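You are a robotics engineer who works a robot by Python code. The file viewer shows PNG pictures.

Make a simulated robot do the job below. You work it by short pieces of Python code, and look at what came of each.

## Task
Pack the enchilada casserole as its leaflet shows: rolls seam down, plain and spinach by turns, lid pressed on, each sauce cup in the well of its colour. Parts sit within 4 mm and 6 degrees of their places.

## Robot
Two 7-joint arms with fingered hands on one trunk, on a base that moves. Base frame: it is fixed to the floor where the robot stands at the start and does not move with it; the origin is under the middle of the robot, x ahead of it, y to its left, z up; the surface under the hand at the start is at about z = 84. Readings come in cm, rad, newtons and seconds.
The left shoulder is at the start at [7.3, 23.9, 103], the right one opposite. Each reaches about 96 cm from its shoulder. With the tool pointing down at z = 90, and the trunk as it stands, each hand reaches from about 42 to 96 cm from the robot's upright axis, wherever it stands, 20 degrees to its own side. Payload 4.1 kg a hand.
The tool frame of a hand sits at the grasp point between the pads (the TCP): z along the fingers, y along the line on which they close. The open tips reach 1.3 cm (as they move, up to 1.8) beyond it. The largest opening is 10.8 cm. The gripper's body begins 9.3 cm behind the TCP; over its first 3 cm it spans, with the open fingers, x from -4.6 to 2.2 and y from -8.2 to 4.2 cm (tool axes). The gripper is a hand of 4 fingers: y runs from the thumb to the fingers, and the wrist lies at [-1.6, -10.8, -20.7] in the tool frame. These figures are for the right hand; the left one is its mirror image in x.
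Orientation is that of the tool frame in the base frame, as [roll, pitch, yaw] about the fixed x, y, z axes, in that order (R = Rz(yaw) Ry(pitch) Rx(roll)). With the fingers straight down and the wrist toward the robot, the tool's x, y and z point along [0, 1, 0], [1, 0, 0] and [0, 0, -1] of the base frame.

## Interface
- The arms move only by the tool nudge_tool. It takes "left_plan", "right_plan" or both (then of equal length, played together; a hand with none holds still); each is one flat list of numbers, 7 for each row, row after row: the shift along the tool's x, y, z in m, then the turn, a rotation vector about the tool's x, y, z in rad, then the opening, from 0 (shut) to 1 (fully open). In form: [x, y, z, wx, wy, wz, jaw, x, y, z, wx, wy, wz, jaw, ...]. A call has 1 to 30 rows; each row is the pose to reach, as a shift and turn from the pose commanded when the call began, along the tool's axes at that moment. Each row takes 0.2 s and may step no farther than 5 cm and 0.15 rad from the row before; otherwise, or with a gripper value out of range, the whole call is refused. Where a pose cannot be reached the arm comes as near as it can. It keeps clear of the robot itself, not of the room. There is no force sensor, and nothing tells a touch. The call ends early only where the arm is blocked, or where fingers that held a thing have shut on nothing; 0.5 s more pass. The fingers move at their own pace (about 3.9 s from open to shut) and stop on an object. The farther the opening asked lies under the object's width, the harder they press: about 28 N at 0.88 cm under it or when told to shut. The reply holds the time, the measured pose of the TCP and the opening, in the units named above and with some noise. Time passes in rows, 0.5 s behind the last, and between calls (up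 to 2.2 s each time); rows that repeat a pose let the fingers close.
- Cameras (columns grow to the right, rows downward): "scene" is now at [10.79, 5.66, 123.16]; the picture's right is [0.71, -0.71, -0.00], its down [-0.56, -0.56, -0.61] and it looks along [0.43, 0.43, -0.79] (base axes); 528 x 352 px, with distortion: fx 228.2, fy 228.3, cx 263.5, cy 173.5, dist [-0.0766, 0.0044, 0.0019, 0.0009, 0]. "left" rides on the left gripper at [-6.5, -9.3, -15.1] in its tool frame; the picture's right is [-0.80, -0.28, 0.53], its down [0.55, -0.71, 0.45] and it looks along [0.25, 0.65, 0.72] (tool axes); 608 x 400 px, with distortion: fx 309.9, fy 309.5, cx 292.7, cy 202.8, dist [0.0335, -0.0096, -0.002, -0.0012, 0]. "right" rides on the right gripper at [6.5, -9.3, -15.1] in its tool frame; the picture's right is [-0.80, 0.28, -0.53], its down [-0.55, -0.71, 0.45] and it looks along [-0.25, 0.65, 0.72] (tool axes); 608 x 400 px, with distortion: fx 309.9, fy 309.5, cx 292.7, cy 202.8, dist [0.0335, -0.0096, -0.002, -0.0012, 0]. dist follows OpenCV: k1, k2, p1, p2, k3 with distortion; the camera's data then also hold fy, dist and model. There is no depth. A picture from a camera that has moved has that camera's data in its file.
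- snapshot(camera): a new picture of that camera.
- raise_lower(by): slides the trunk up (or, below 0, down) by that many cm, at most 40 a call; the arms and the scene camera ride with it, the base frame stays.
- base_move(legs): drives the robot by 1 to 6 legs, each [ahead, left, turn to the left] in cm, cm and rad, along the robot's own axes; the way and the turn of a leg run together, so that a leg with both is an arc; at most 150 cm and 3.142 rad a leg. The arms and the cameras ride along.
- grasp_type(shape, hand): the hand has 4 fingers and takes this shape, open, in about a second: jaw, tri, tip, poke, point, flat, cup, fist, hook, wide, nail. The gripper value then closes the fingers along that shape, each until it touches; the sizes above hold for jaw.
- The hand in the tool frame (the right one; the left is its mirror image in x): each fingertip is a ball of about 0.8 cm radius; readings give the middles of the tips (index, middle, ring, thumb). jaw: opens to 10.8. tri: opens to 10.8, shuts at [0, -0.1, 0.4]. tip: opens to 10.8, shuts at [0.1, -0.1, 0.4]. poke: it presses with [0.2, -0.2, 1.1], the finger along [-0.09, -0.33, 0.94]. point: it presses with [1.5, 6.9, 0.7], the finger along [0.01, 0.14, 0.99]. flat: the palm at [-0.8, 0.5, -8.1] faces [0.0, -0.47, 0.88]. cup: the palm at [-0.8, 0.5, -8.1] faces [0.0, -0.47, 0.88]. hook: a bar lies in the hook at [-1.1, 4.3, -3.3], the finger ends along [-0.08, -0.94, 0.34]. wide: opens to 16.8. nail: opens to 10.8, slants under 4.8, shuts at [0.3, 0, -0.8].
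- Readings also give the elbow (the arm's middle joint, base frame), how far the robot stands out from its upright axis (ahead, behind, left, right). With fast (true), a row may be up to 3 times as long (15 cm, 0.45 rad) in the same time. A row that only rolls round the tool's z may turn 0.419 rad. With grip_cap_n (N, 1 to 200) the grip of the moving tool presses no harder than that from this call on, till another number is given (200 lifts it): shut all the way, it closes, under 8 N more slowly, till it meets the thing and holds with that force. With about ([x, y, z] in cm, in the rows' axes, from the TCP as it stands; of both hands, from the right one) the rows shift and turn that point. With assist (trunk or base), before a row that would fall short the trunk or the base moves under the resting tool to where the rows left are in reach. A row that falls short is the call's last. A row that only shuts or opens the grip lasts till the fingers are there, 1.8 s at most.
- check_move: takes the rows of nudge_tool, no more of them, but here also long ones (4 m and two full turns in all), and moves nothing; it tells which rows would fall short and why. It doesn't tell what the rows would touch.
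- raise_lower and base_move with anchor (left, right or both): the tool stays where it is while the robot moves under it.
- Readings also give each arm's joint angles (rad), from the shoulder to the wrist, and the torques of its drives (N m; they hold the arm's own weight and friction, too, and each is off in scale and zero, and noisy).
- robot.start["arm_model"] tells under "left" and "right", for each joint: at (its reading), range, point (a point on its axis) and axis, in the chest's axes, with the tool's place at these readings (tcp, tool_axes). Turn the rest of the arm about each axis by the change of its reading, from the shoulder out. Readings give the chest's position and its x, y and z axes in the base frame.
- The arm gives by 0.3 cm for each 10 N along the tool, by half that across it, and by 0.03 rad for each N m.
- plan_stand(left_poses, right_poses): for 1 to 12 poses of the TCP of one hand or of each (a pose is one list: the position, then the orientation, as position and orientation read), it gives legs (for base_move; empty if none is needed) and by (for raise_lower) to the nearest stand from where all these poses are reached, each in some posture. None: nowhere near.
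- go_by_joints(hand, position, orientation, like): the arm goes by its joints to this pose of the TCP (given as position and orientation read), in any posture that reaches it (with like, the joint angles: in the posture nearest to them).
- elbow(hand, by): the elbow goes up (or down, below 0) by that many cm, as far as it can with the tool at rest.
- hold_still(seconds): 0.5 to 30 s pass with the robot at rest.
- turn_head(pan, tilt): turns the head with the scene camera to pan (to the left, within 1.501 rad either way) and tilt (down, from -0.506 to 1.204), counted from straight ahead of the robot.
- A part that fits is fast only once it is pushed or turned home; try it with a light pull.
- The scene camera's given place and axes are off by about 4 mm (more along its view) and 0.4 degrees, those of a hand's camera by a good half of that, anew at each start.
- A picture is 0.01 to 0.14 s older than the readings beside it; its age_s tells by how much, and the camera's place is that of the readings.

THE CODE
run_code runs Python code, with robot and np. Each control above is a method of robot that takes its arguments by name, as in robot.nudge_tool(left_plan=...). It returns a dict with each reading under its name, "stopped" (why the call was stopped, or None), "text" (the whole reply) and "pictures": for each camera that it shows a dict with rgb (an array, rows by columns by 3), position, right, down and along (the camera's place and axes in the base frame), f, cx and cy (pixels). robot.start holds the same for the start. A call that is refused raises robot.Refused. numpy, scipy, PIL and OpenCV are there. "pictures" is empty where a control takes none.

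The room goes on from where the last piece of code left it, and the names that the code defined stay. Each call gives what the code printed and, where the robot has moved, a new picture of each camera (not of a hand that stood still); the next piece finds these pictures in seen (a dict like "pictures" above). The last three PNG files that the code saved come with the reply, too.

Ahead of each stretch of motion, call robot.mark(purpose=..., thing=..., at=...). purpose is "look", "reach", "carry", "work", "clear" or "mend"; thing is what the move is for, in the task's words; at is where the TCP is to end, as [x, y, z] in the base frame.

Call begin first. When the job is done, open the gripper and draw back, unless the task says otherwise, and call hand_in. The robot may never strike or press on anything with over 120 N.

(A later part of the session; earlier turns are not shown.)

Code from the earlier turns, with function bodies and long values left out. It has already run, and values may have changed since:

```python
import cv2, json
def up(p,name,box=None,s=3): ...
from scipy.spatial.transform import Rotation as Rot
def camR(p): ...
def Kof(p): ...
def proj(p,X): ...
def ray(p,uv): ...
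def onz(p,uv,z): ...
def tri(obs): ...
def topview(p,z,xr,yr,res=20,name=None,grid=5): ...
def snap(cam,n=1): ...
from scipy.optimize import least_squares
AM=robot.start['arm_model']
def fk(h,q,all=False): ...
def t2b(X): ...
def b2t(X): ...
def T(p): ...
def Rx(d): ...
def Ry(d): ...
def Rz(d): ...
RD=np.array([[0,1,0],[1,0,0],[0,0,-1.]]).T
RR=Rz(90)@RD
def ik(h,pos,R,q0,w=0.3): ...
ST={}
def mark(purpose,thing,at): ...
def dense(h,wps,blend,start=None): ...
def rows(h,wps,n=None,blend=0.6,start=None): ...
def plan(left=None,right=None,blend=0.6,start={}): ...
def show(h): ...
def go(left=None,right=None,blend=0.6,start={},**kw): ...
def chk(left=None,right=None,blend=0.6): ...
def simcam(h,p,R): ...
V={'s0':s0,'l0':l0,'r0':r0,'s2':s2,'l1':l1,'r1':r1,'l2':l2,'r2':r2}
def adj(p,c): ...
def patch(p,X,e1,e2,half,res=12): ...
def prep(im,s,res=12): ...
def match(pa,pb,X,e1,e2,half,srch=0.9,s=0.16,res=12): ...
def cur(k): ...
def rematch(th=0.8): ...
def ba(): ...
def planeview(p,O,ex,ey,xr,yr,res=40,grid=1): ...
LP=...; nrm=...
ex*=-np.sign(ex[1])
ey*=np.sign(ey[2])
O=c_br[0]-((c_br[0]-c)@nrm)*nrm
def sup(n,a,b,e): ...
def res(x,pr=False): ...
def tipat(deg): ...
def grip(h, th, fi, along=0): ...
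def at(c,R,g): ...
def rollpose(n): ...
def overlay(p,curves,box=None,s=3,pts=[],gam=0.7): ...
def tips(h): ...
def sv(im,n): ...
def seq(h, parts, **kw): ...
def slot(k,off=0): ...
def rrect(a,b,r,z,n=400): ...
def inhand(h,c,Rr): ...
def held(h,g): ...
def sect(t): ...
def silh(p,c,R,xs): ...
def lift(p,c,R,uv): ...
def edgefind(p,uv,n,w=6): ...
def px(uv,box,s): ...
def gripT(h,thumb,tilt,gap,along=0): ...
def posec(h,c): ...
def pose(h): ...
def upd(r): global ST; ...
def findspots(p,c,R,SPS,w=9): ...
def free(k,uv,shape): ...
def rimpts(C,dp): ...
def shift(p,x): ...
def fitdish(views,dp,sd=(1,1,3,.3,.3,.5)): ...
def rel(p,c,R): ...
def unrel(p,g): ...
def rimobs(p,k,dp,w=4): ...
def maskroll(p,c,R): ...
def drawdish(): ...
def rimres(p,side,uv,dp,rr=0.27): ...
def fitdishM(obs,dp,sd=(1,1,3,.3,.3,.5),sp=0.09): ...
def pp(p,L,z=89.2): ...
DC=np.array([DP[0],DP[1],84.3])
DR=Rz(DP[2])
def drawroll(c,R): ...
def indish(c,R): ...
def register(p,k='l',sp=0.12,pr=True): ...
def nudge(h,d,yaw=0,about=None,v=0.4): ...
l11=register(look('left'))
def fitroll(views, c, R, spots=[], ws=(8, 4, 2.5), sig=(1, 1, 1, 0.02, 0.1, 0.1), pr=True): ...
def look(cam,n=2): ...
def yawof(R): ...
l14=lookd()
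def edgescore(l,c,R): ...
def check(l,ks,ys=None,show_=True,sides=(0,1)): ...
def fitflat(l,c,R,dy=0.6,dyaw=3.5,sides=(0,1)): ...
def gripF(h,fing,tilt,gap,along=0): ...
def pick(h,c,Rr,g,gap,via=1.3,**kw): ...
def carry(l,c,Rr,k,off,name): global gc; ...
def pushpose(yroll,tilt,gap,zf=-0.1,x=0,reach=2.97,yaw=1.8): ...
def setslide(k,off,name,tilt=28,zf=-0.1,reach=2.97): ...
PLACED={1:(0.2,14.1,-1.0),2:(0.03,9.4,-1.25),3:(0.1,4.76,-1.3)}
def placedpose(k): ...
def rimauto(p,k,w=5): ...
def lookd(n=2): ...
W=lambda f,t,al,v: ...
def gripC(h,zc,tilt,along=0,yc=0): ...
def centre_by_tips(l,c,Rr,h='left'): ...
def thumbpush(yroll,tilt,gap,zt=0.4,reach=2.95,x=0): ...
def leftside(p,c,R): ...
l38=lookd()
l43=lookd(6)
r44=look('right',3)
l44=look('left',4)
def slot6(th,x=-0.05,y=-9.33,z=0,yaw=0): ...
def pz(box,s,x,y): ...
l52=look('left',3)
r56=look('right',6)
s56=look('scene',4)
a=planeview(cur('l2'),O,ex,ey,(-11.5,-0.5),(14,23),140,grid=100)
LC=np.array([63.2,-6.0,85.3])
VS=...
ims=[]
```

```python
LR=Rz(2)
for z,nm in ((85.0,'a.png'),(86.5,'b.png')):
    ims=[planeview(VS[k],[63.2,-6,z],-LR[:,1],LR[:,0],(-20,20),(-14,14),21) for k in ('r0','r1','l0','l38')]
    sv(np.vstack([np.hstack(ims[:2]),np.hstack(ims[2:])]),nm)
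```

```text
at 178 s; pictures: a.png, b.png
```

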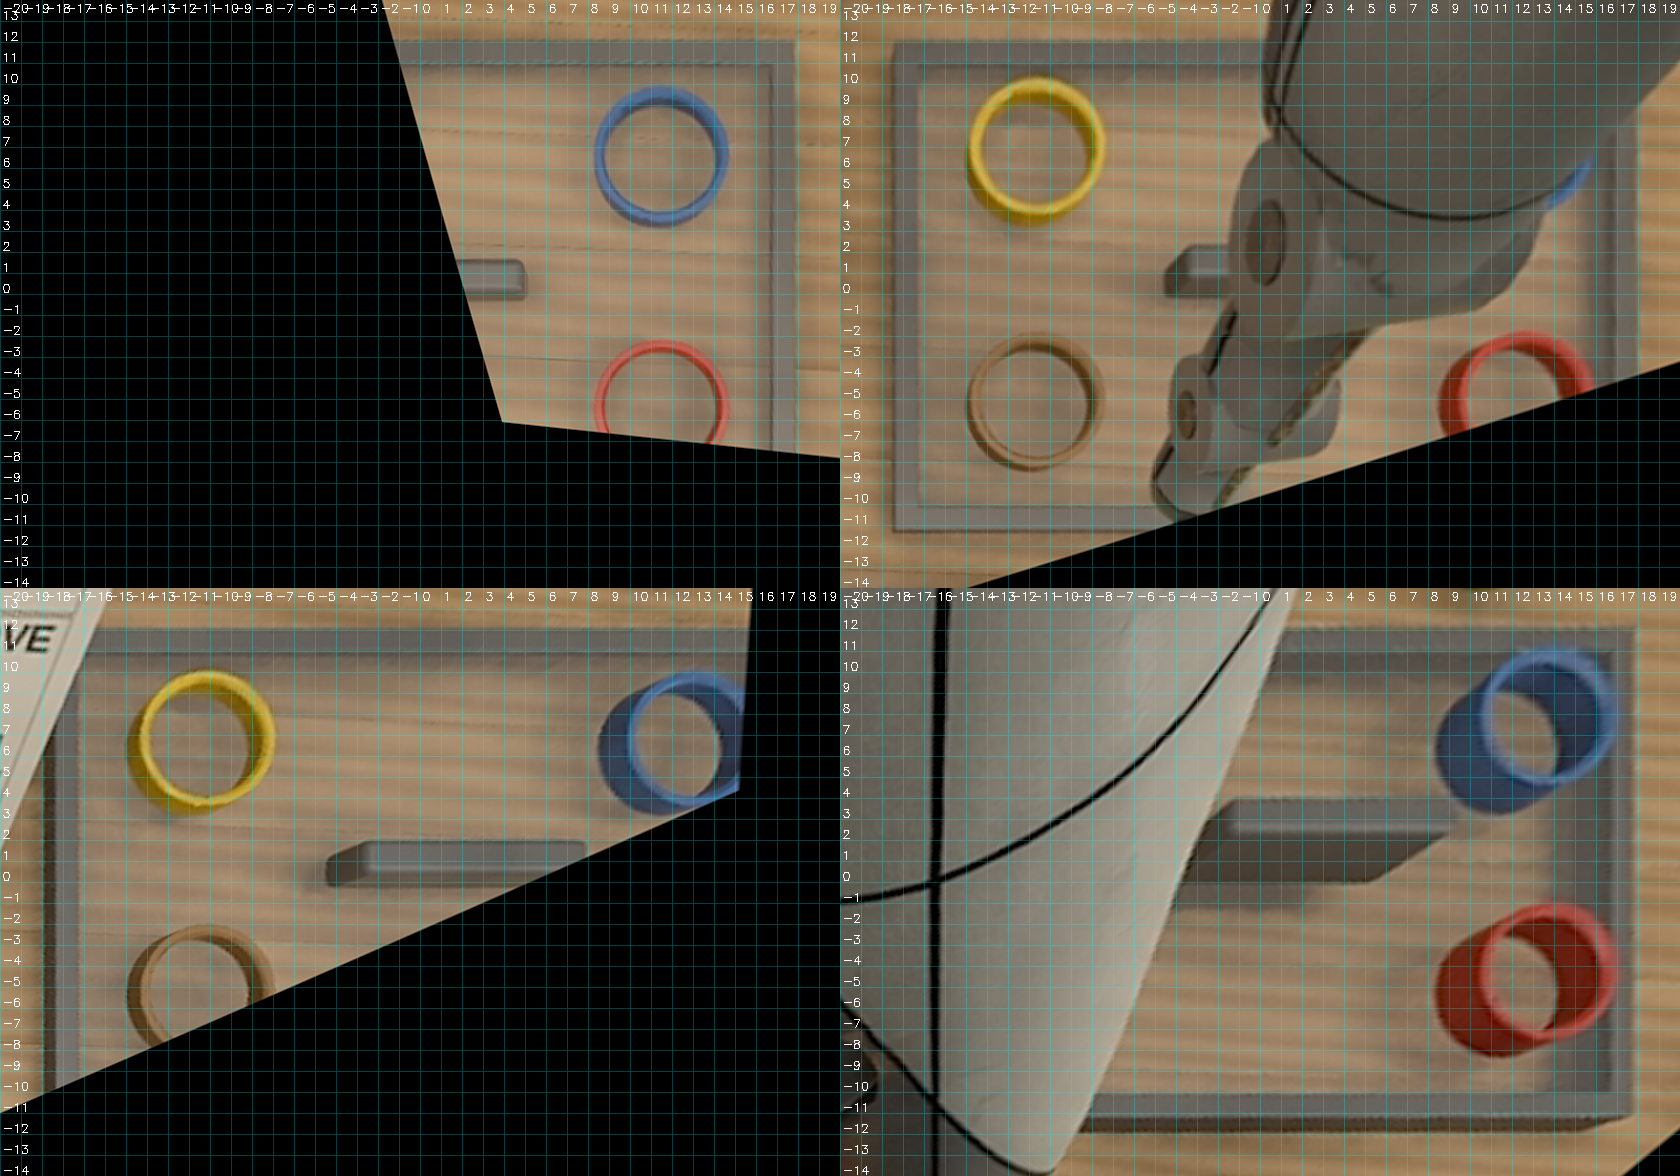

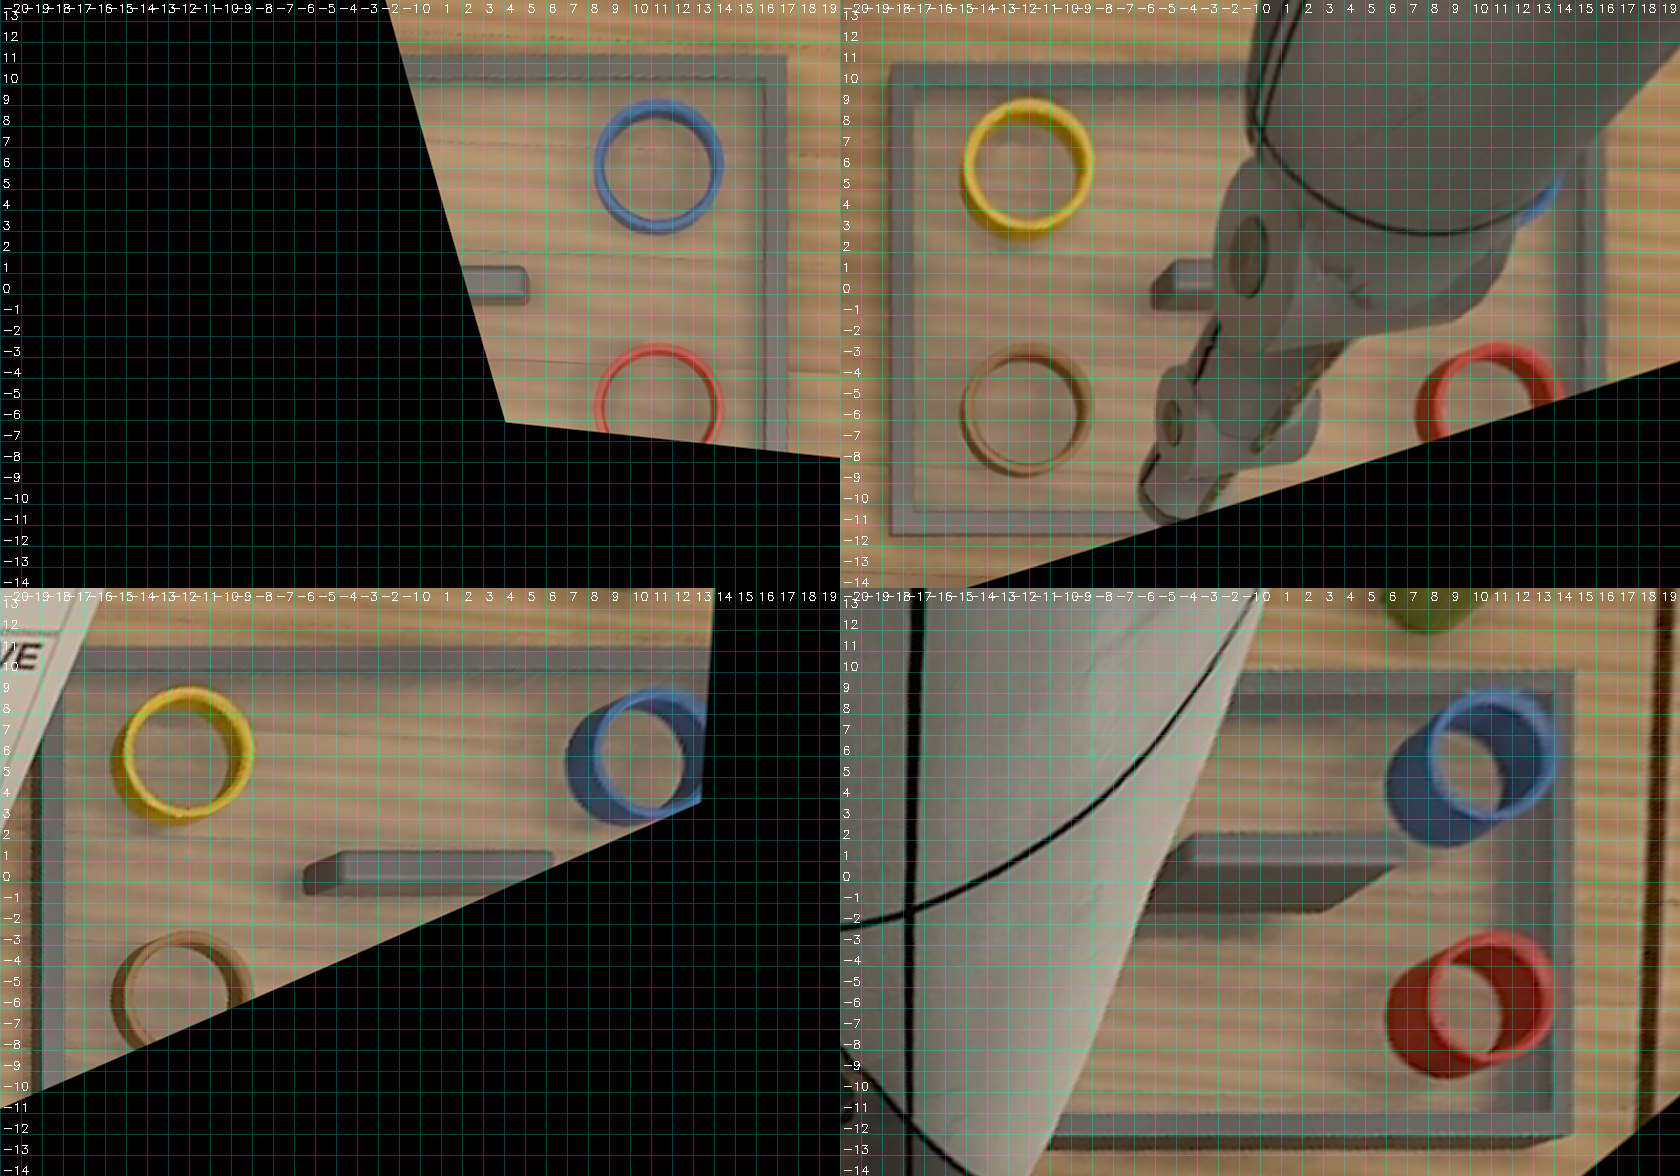

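```python
LG=np.array([11.63,17.63,1.25,5.85,11.2,3.12,1.5,0.8,5.0,2.5,2.65]) # half sizes, skirt height, wells x,y,R,h, handle half x,y,h, well inner R
def lidedges(C,G):
    a,b,hs,wx,wy,wr,wh,hx,hy,hh,wi=G; P_=[];T_=[];N_=[]
    for ax,s_ in ((0,1),(0,-1),(1,1),(1,-1)):
        e,o=(a,b) if ax==0 else (b,a); e0=LG0[ax]; z=-hs if s_*C[ax]>e0 else 0
        for t in np.linspace(-.95,.95,22 if ax==0 else 16):
            X=np.zeros(3); X[ax]=s_*e; X[1-ax]=t*o; X[2]=z; d=np.zeros(3); d[1-ax]=1; P_.append(X);T_.append(d);N_.append('f%d%+d'%(ax,s_))
    for sx in (1,-1):
        for sy in (1,-1):
            for an in np.arange(24)*np.pi/12:
                n=np.array([np.cos(an),np.sin(an),0]); o=np.array([sx*wx,sy*wy,0]); o0=np.array([sx*5.85,sy*11.2,0])
                P_.append(o+wr*n+[0,0,0 if n@(C-o0)>3.1 else wh]);T_.append([-n[1],n[0],0]);N_.append('w%+d%+d'%(sx,sy))
    for ax,s_ in ((0,1),(0,-1),(1,1),(1,-1)):
        e,o=(hx,hy) if ax==0 else (hy,hx); z=0 if s_*C[ax]>LG0[7+ax] else hh
        for t in (np.linspace(-.85,.85,8) if ax==0 else (-.4,0,.4)):
            X=np.zeros(3); X[ax]=s_*e; X[1-ax]=t*o; X[2]=z; d=np.zeros(3); d[1-ax]=1; P_.append(X);T_.append(d);N_.append('h')
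    return np.array(P_),np.array(T_,float),np.array(N_)
LG0=LG.copy()
def lidvis(C,X,N_):
    ok=np.ones(len(X),bool)
    for z in np.arange(-1.2,2.9,.2):
        Y=X+(C-X)*((z-X[:,2])/(C[2]-X[:,2]))[:,None]
        if z>-.1: ok&=~((abs(Y[:,0])<1.2)&(abs(Y[:,1])<5.4)&(N_!='h'))
        if -.1<z<1.8:
            for sx in (1,-1):
                for sy in (1,-1): ok&=~((np.hypot(Y[:,0]-sx*5.85,Y[:,1]-sy*11.2)<3.5)&(N_!='w%+d%+d'%(sx,sy)))
    return ok
def lidobs(p,c,R,G,w,sel=None):
    C=R.T@(p['position']-c); X,D,N_=lidedges(C,G); uv=proj(p,X@R.T+c); t=proj(p,(X+.05*D)@R.T+c)-uv; t/=np.linalg.norm(t,axis=1)[:,None]+1e-9; n=np.c_[-t[:,1],t[:,0]]
    ok=lidvis(C,X,N_)&free(p.get('k'),uv,p['rgb'].shape)&(((X@R.T+c-p['position'])@p['along'])>0.45*np.linalg.norm(X-C,axis=1))
    if sel: ok&=sel(X,N_,uv)
    e,g=edgefind(p,uv,n,w); ok&=g>2.5
    return C,ok,e[ok],n[ok],N_[ok]
def fitlid(views,c,R,sig=(1,1,1,.05,.05,.05),ws=(5,3,2),geom=False,camsig=0,pr=True):
    global LG
    views=[v if isinstance(v,tuple) else (v,None) for v in views]; c0,R0_=c.copy(),R.copy(); nv=len(views)
    x=np.zeros(6+11+6*nv); sg=np.r_[sig,[.3 if geom else 1e-4]*11,np.tile(np.r_[[.12]*3,[.0015]*3]*max(camsig,1e-3),nv)]
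    P_=lambda x:(c0+R0_@x[:3],R0_@Rot.from_rotvec(x[3:6]).as_matrix(),LG+x[6:17],[shift(v[0],x[17+6*i:23+6*i]) for i,v in enumerate(views)])
    for w in ws:
        c,R,G,ps=P_(x); ob=[lidobs(p,c,R,G,w,v[1]) for p,v in zip(ps,views)]
        X0=[lidedges(o[0],LG)[0][o[1]] for o in ob]; J=[np.stack([lidedges(o[0],LG+e)[0][o[1]]-X_ for e in np.eye(11)],-1) for o,X_ in zip(ob,X0)]
        def res(x):
            c,R,G,ps=P_(x); return [((proj(p,(X_+J_@x[6:17])@R.T+c)-o[2])*o[3]).sum(1) if len(X_) else np.zeros(0) for p,o,X_,J_ in zip(ps,ob,X0,J)]
        def f(x):
            r_=np.concatenate(res(x))/0.6; return np.r_[x/sg,0.6*np.sign(r_)*np.sqrt(np.log1p(r_**2))]
        x=least_squares(f,x,x_scale=np.minimum(sg,.3)).x
    c,R,G,ps=P_(x); rr=res(x)
    if pr: print('lid',np.round(c,2),'rpy',np.round(Rot.from_matrix(R).as_euler('xyz',degrees=True),2),[(len(r_),round(float(np.median(abs(r_))),2) if len(r_) else 0) for r_ in rr])
    if geom: LG=G; print(np.round(G,2))
    fitlid.ps=ps
    return c,R
def circ(o,r,n=60): t=np.arange(n)*2*np.pi/n; return np.c_[r*np.cos(t),r*np.sin(t),0*t]+o
def drawlid(c,R):
    a,b,hs,wx,wy,wr,wh,hx,hy,hh,wi=LG
    L=[rrect(a,b,.01,0,250),rrect(a,b,.01,-hs,120),rrect(hx,hy,.01,hh,60)]+[circ([sx*wx,sy*wy,wh],wr) for sx in (1,-1) for sy in (1,-1)]
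    return [X@R.T+c for X in L]
for k in VS: VS[k]['k']=k[0]
LC,LR=fitlid([VS[k] for k in ('r0','r1','l0','l43','l44','r44','r56','l14','l38','s56','s0')],np.array([63.63,-6.2,85.0]),Rz(2),sig=(1,1,1,.001,.001,.05),geom=True,camsig=1)
sv(overlay(VS['r1'],drawlid(LC,LR),(117,187,402,400),5),'a.png'); sv(overlay(s56,drawlid(LC,LR),(286,103,414,192),10),'b.png')
```

```text
lid [63.67 -6.23 85.12] rpy [0.01 0.01 2.05] [(70, 0.19), (96, 0.4), (103, 0.25), (129, 0.27), (58, 0.22), (18, 0.25), (24, 0.24), (109, 0.23), (97, 0.14), (194, 0.21), (189, 0.21)]
[11.63 17.61  1.45  5.83 11.21  3.11  0.96  0.68  4.89  2.63  2.65]
at 178 s; pictures: a.png, b.png
```

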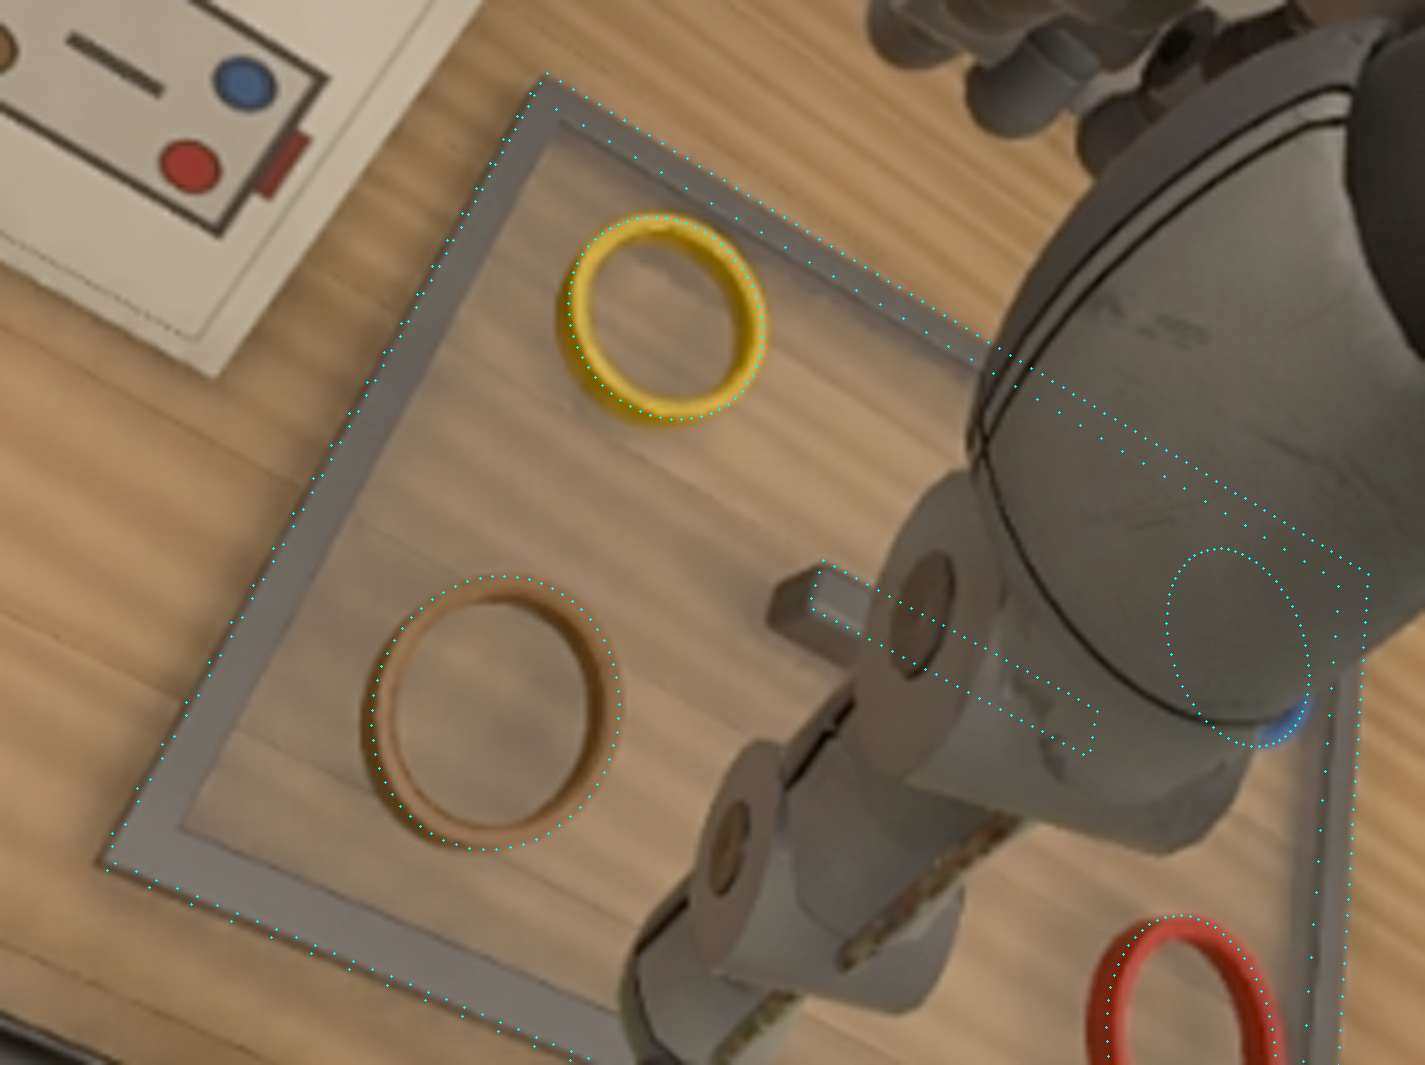

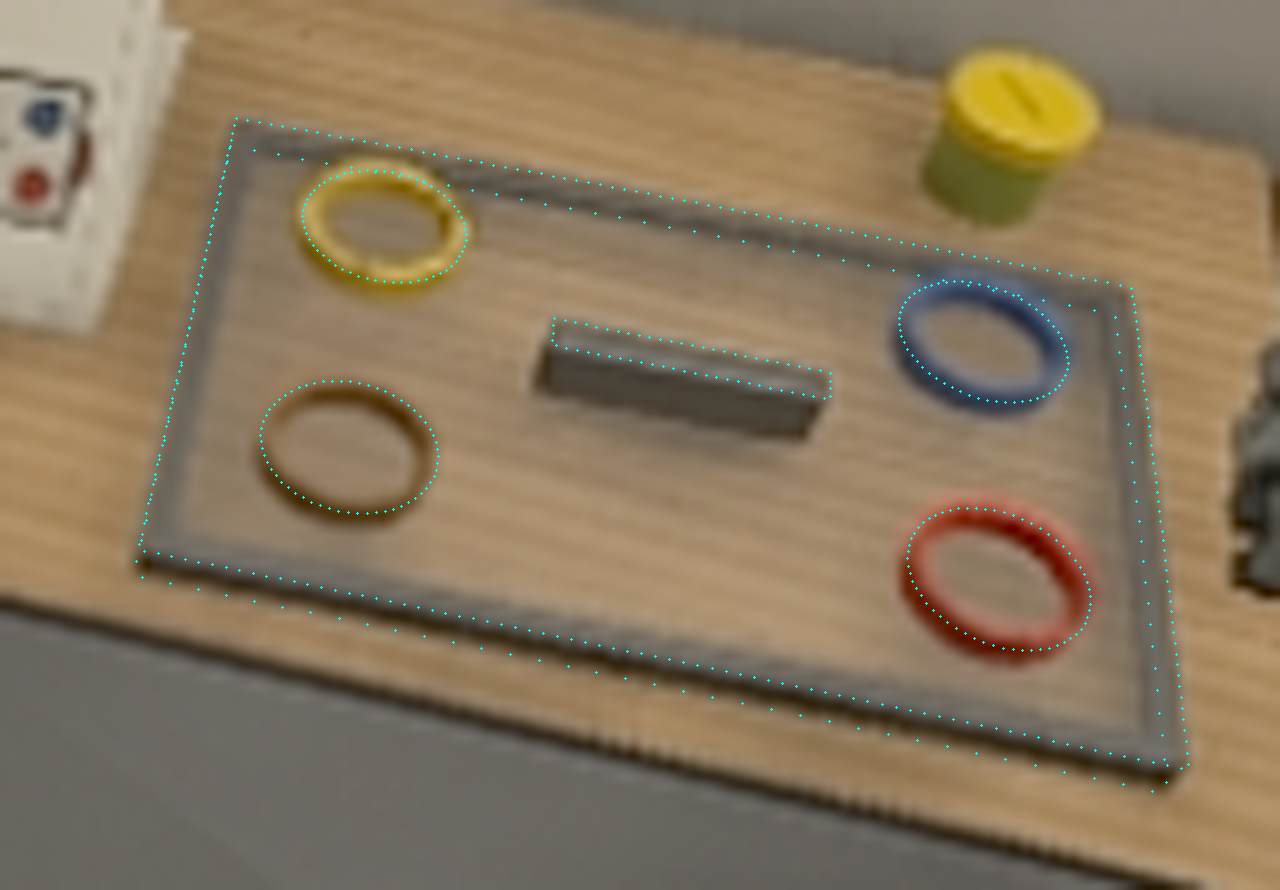

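```python
LG=LG0.copy()
LC,LR=fitlid([VS[k] for k in ('r0','r1','l0','l43','l44','r44','r56','l14','l38')],np.array([63.63,-6.2,85.0]),Rz(2),sig=(1,1,1,.001,.001,.05),ws=(1.75,1.25,1.25),geom=True,camsig=1)
ps=fitlid.ps
sv(overlay(ps[3],drawlid(LC,LR),(0,0,136,160),8),'a.png'); sv(overlay(ps[3],[],(0,0,136,160),8),'b.png')
print(RD)
ch=b2t(ST['chest position']); q=np.array(ST['left_joint angles'])
for nm,p_,R_ in (('lid',LC+[0,0,1.9],LR@RD),('dish',DC+[0,0,7.3],DR@RD)):
    for tl in (-15,0,15):
        for dz in (0,10,-10):
            q_,e,m,el=ik('left',p_-ch-[0,0,dz],Ry(-tl)@R_,q); print(nm,tl,dz,np.round(q_,2),round(e,2),round(m,2),np.round(el+ch+[0,0,dz]))
print(np.round(AM['left']['range'],2).tolist())
```

```text
lid [63.64 -6.21 85.07] rpy [ 0.   -0.    2.07] [(71, 0.03), (97, 0.03), (103, 0.05), (127, 0.13), (59, 0.21), (18, 0.07), (24, 0.05), (105, 0.28), (96, 0.09)]
[11.64 17.66  1.4   5.81 11.22  3.1   1.36  0.71  4.93  2.6   2.65]
[[ 0.  1.  0.]
 [ 1.  0.  0.]
 [ 0.  0. -1.]]
lid -15 0 [ 1.41 -0.07 -1.52  0.57  1.23 -1.06  1.08] 0.01 0.33 [ 31.  15. 118.]
lid -15 10 [ 1.33 -0.19 -1.95  0.37  1.55 -0.8   1.08] 2.23 0.21 [ 28.  12. 123.]
lid -15 -10 [ 1.53  0.09 -1.46  0.86  1.25 -1.22  1.18] 0.0 0.5 [ 34.  19. 114.]
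lid 0 0 [ 1.26  0.09 -1.44  0.98  0.66 -1.12  1.45] 0.0 0.49 [ 32.  22. 114.]
lid 0 10 [ 1.18 -0.1  -1.6   0.58  0.7  -0.85  1.43] 0.01 0.3 [ 28.  16. 120.]
lid 0 -10 [ 1.44  0.2  -1.47  1.18  0.84 -1.22  1.49] 0.0 0.61 [ 35.  24. 112.]
lid 15 0 [ 1.04  0.06 -1.26  1.06  0.1  -1.17  1.51] 0.0 0.46 [ 29.  23. 107.]
lid 15 10 [ 1.01 -0.05 -1.47  0.71  0.09 -0.91  1.7 ] 0.0 0.35 [ 27.  19. 115.]
lid 15 -10 [ 1.25  0.2  -1.35  1.29  0.34 -1.32  1.57] 0.0 0.6 [ 33.  26. 105.]
dish -15 0 [ 0.54  1.45 -0.95  2.25  0.9  -1.07  1.07] 0.0 0.26 [  7.  66. 123.]
dish -15 10 [ 0.43  1.29 -1.02  2.08  0.69 -0.98  1.07] 0.0 0.43 [  7.  65. 126.]
dish -15 -10 [ 0.64  1.57 -0.78  2.34  1.17 -1.18  1.01] 0.0 0.18 [  6.  67. 118.]
dish 0 0 [ 0.38  1.52 -0.98  2.31  0.41 -0.88  1.34] 0.0 0.2 [  3.  67. 123.]
dish 0 10 [ 0.23  1.3  -0.96  2.11  0.22 -0.83  1.3 ] 0.0 0.4 [  3.  65. 124.]
dish 0 -10 [ 0.25  1.58 -0.53  2.44  0.76 -1.04  1.16] 0.01 0.07 [  1.  68. 116.]
dish 15 0 [ 0.16  1.5  -0.93  2.28 -0.15 -0.79  1.65] 0.0 0.24 [ -0.  67. 121.]
dish 15 10 [-0.03  1.19 -0.78  2.05 -0.25 -0.71  1.47] 0.0 0.46 [ -3.  64. 120.]
dish 15 -10 [ 0.23  1.73 -0.83  2.45  0.09 -0.79  1.65] 0.01 0.07 [ -1.  67. 121.]
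[[-1.15, 2.97], [-0.4, 2.57], [-2.57, 2.57], [0.03, 2.51], [-2.86, 2.86], [-2.01, 2.01], [-3.0, 3.0]]
at 178 s; pictures: a.png, b.png
```

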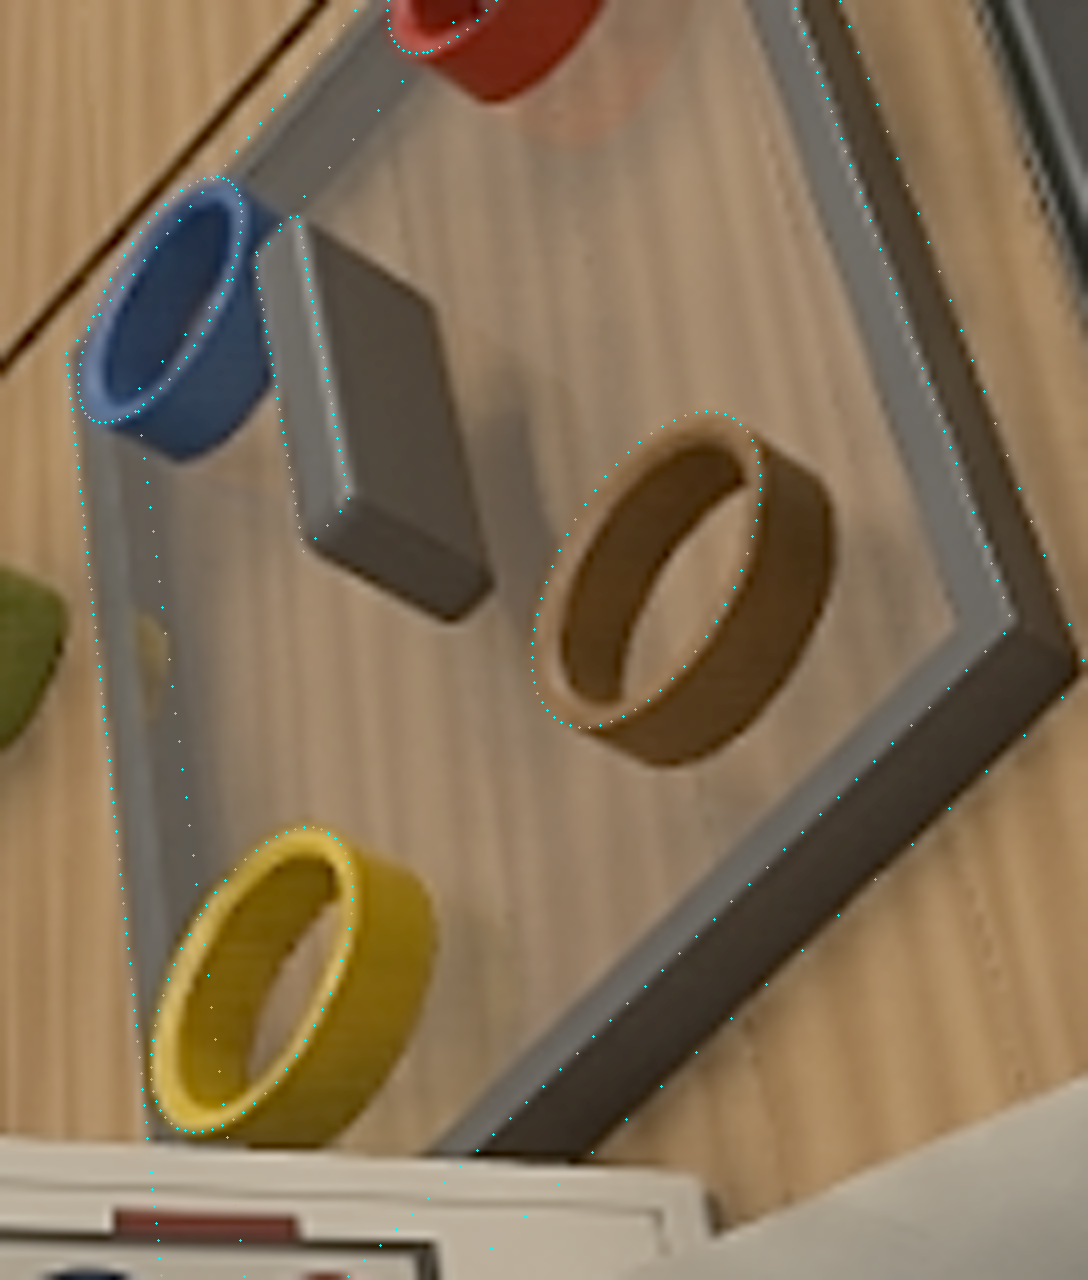

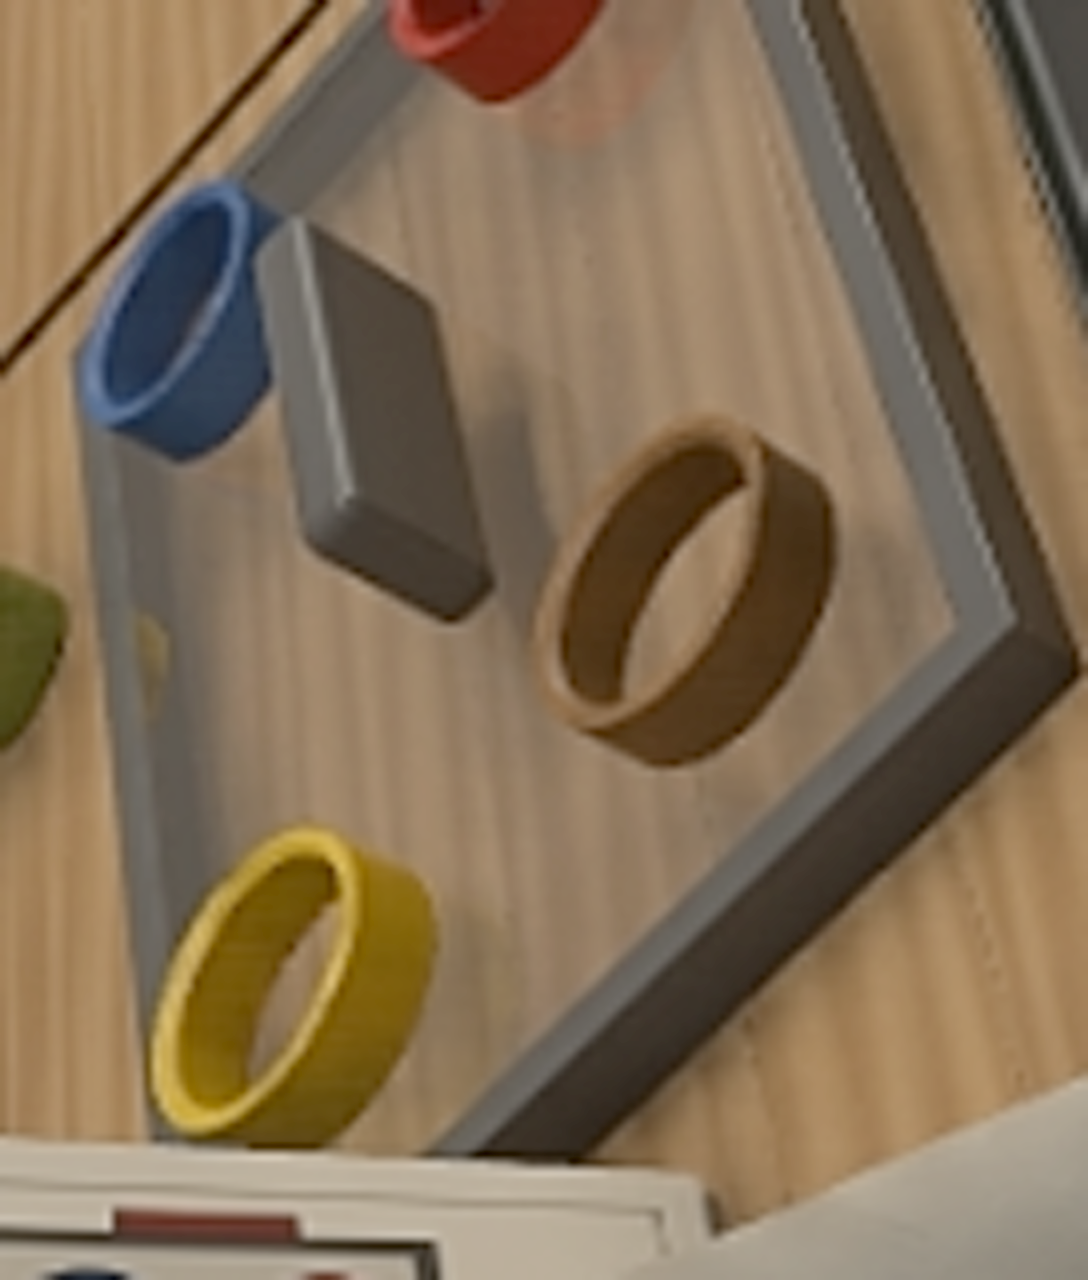

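```python
def lidgrip(z): return np.array([0,-0.2,z]),RD
p0,R0_=pose('left'); ph,Rh=at(LC,LR,lidgrip(6.0))
wl=[(p0+[0,0,2],R0_,4.8,1.8),(p0+[1,-3,8],R0_,4.8,3.5),(ph+[-4,2,4],Rh,4.0),(ph,Rh,4.0,2.5)]
wr=[((38,-31,108),Rx(18)@RR,6.5)]
chk(left=wl,right=wr)
```

```text
20 every row is in reach
left fingertips at the last pose, as now bent (base frame): [[64.2, 19.6, 90.5], [63.6, 21.2, 90.6], [62.7, 22.8, 90.9], [58.3, 18.0, 90.8]]
right fingertips at the last pose, as now bent (base frame): [[44.8, -10.5, 108.9], [46.5, -9.8, 108.9], [48.2, -9.0, 109.2], [48.9, -16.8, 106.5]]
at 178 s; pictures: scene
```

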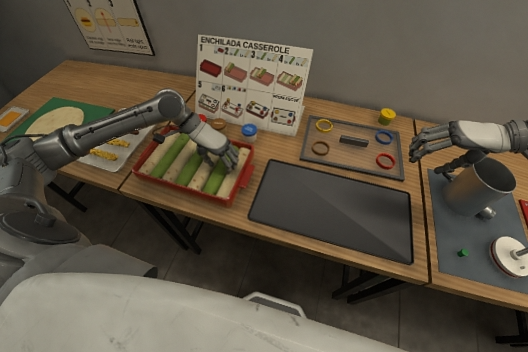

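```python
sv(overlay(l52,[],(0,20,220,180),6),'a.png'); sv(overlay(l44,[],(300,160,440,300),7),'b.png')
print(onz(l52,[[135,122]],86))
b=onz(l52,[[130,122]],87)[0]; d=ray(l52,[31,47])[0]; t=((b-l52['position'])[:2]@d[:2])/(d[:2]@d[:2]); print(b,l52['position']+t*d)
```

```text
[[ 32.32238115 -53.29463756  86.        ]]
[ 32.96017601 -52.17096283  87.        ] [ 33.6907996  -52.11823488 106.22938725]
at 178 s; pictures: a.png, b.png
```

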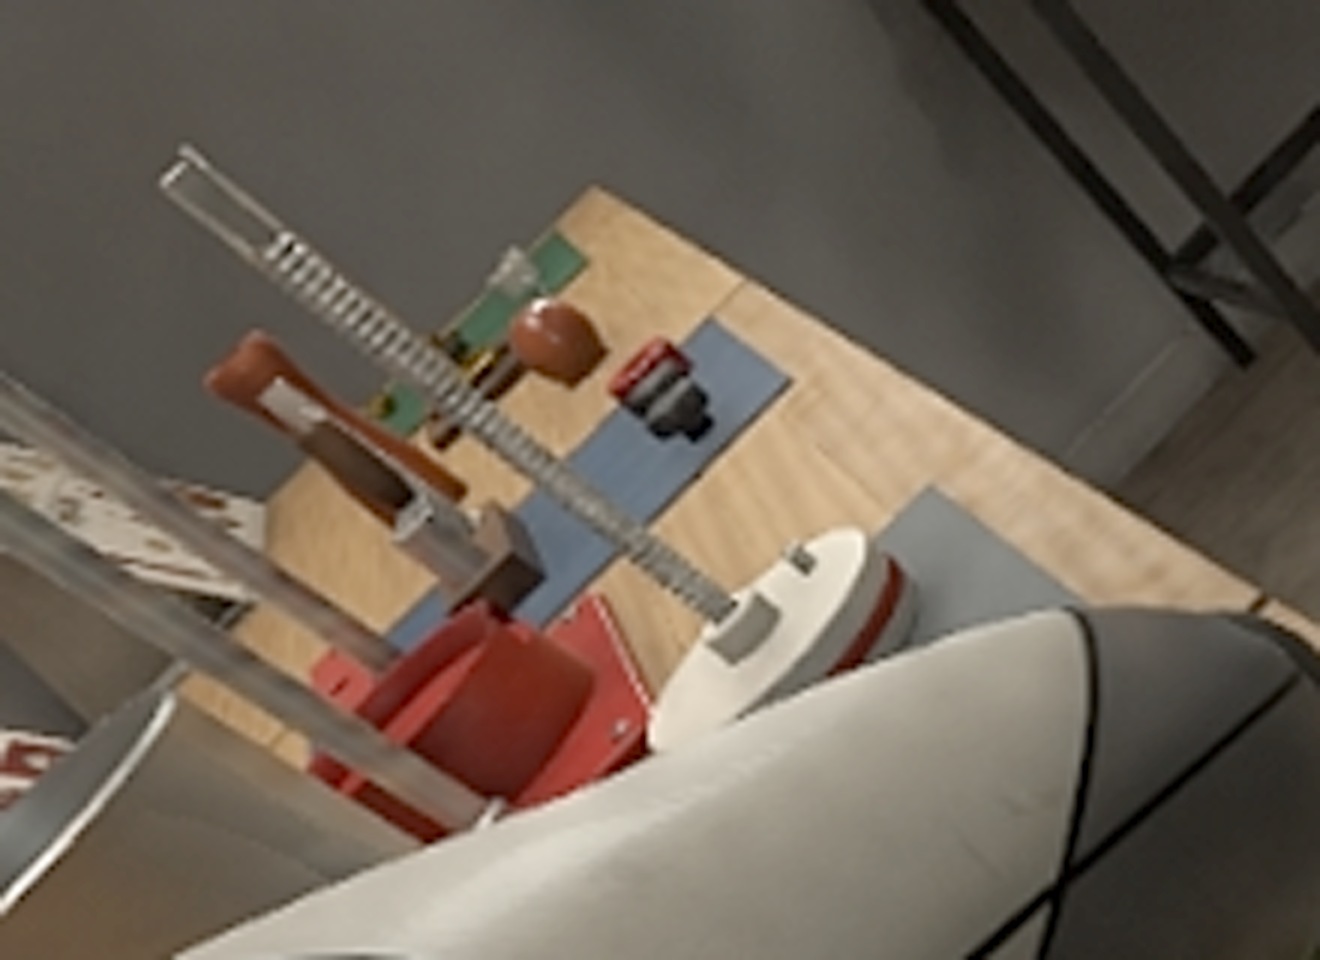

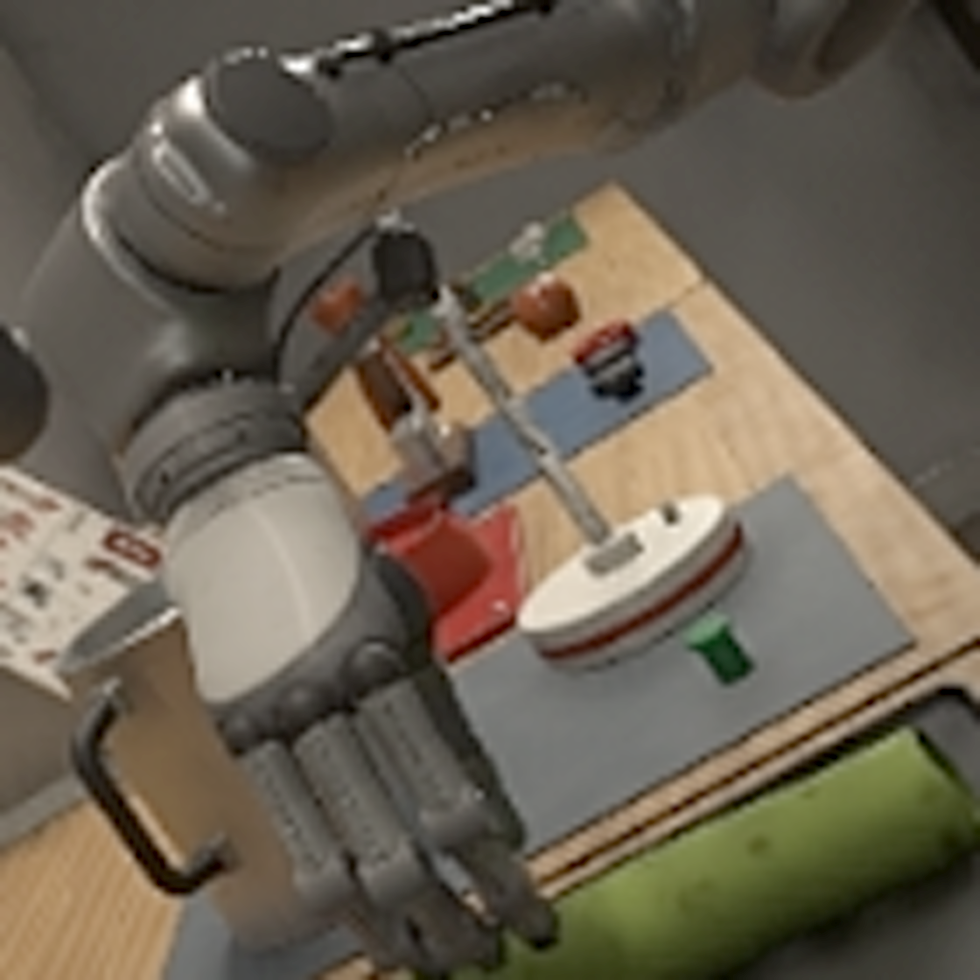

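```python
wr=[((38,-30,108),Rx(18)@RR,6.5)]
mark('reach','lid',at(LC,LR,lidgrip(1.8))[0])
go(left=wl,right=wr)
l57=look('left',4); r57=look('right',6); s57=look('scene',6)
c,R=fitlid([l57],LC,LR,sig=(1,1,.1,.001,.001,.02),ws=(6,3,1.5))
print(np.round((tips('left')-c)@R,2),ST['chest position'])
sv(overlay(l57,drawlid(c,R),None,2.5,tips('left')),'a.png'); sv(overlay(r57,drawlid(LC,LR)+drawdish(),None,2.5,tips('left')),'b.png')
sv(planeview(s57,DC+[0,0,2.6],-DR[:,1],DR[:,0],(-20,20),(-13,14),38),'c.png')
```

```text
rows 20 ["left joints allow a turn about the tool's z of: [1.396, -0.524]", "right joints allow a turn about the tool's z of: [3.491, -2.269]"]
left [63.53 -6.06 91.03] x [-0.035  0.999  0.   ] z [-0.004 -0.    -1.   ] gap 4.04 elbow [ 30.  21. 109.] q [ 1.11 -0.   -0.98  1.02  0.34 -1.33  1.18]
right [ 38.08 -30.01 108.1 ] x [-1.     0.003 -0.002] z [ 0.003  0.314 -0.949] gap 6.38 elbow [  7. -53. 115.] q [ 0.35  1.21  0.04  1.89  2.2  -1.51 -0.96]
lid [63.54 -6.21 85.07] rpy [0.01 0.   2.09] [(87, 0.02)]
[[ 2.6  -0.78  5.56]
 [ 2.7   1.    5.61]
 [ 2.66  2.78  5.88]
 [-2.84  0.31  5.7 ]] [-12.64, 0.6, 125.91]
at 183 s; pictures: scene, right, left, a.png, b.png, c.png
```

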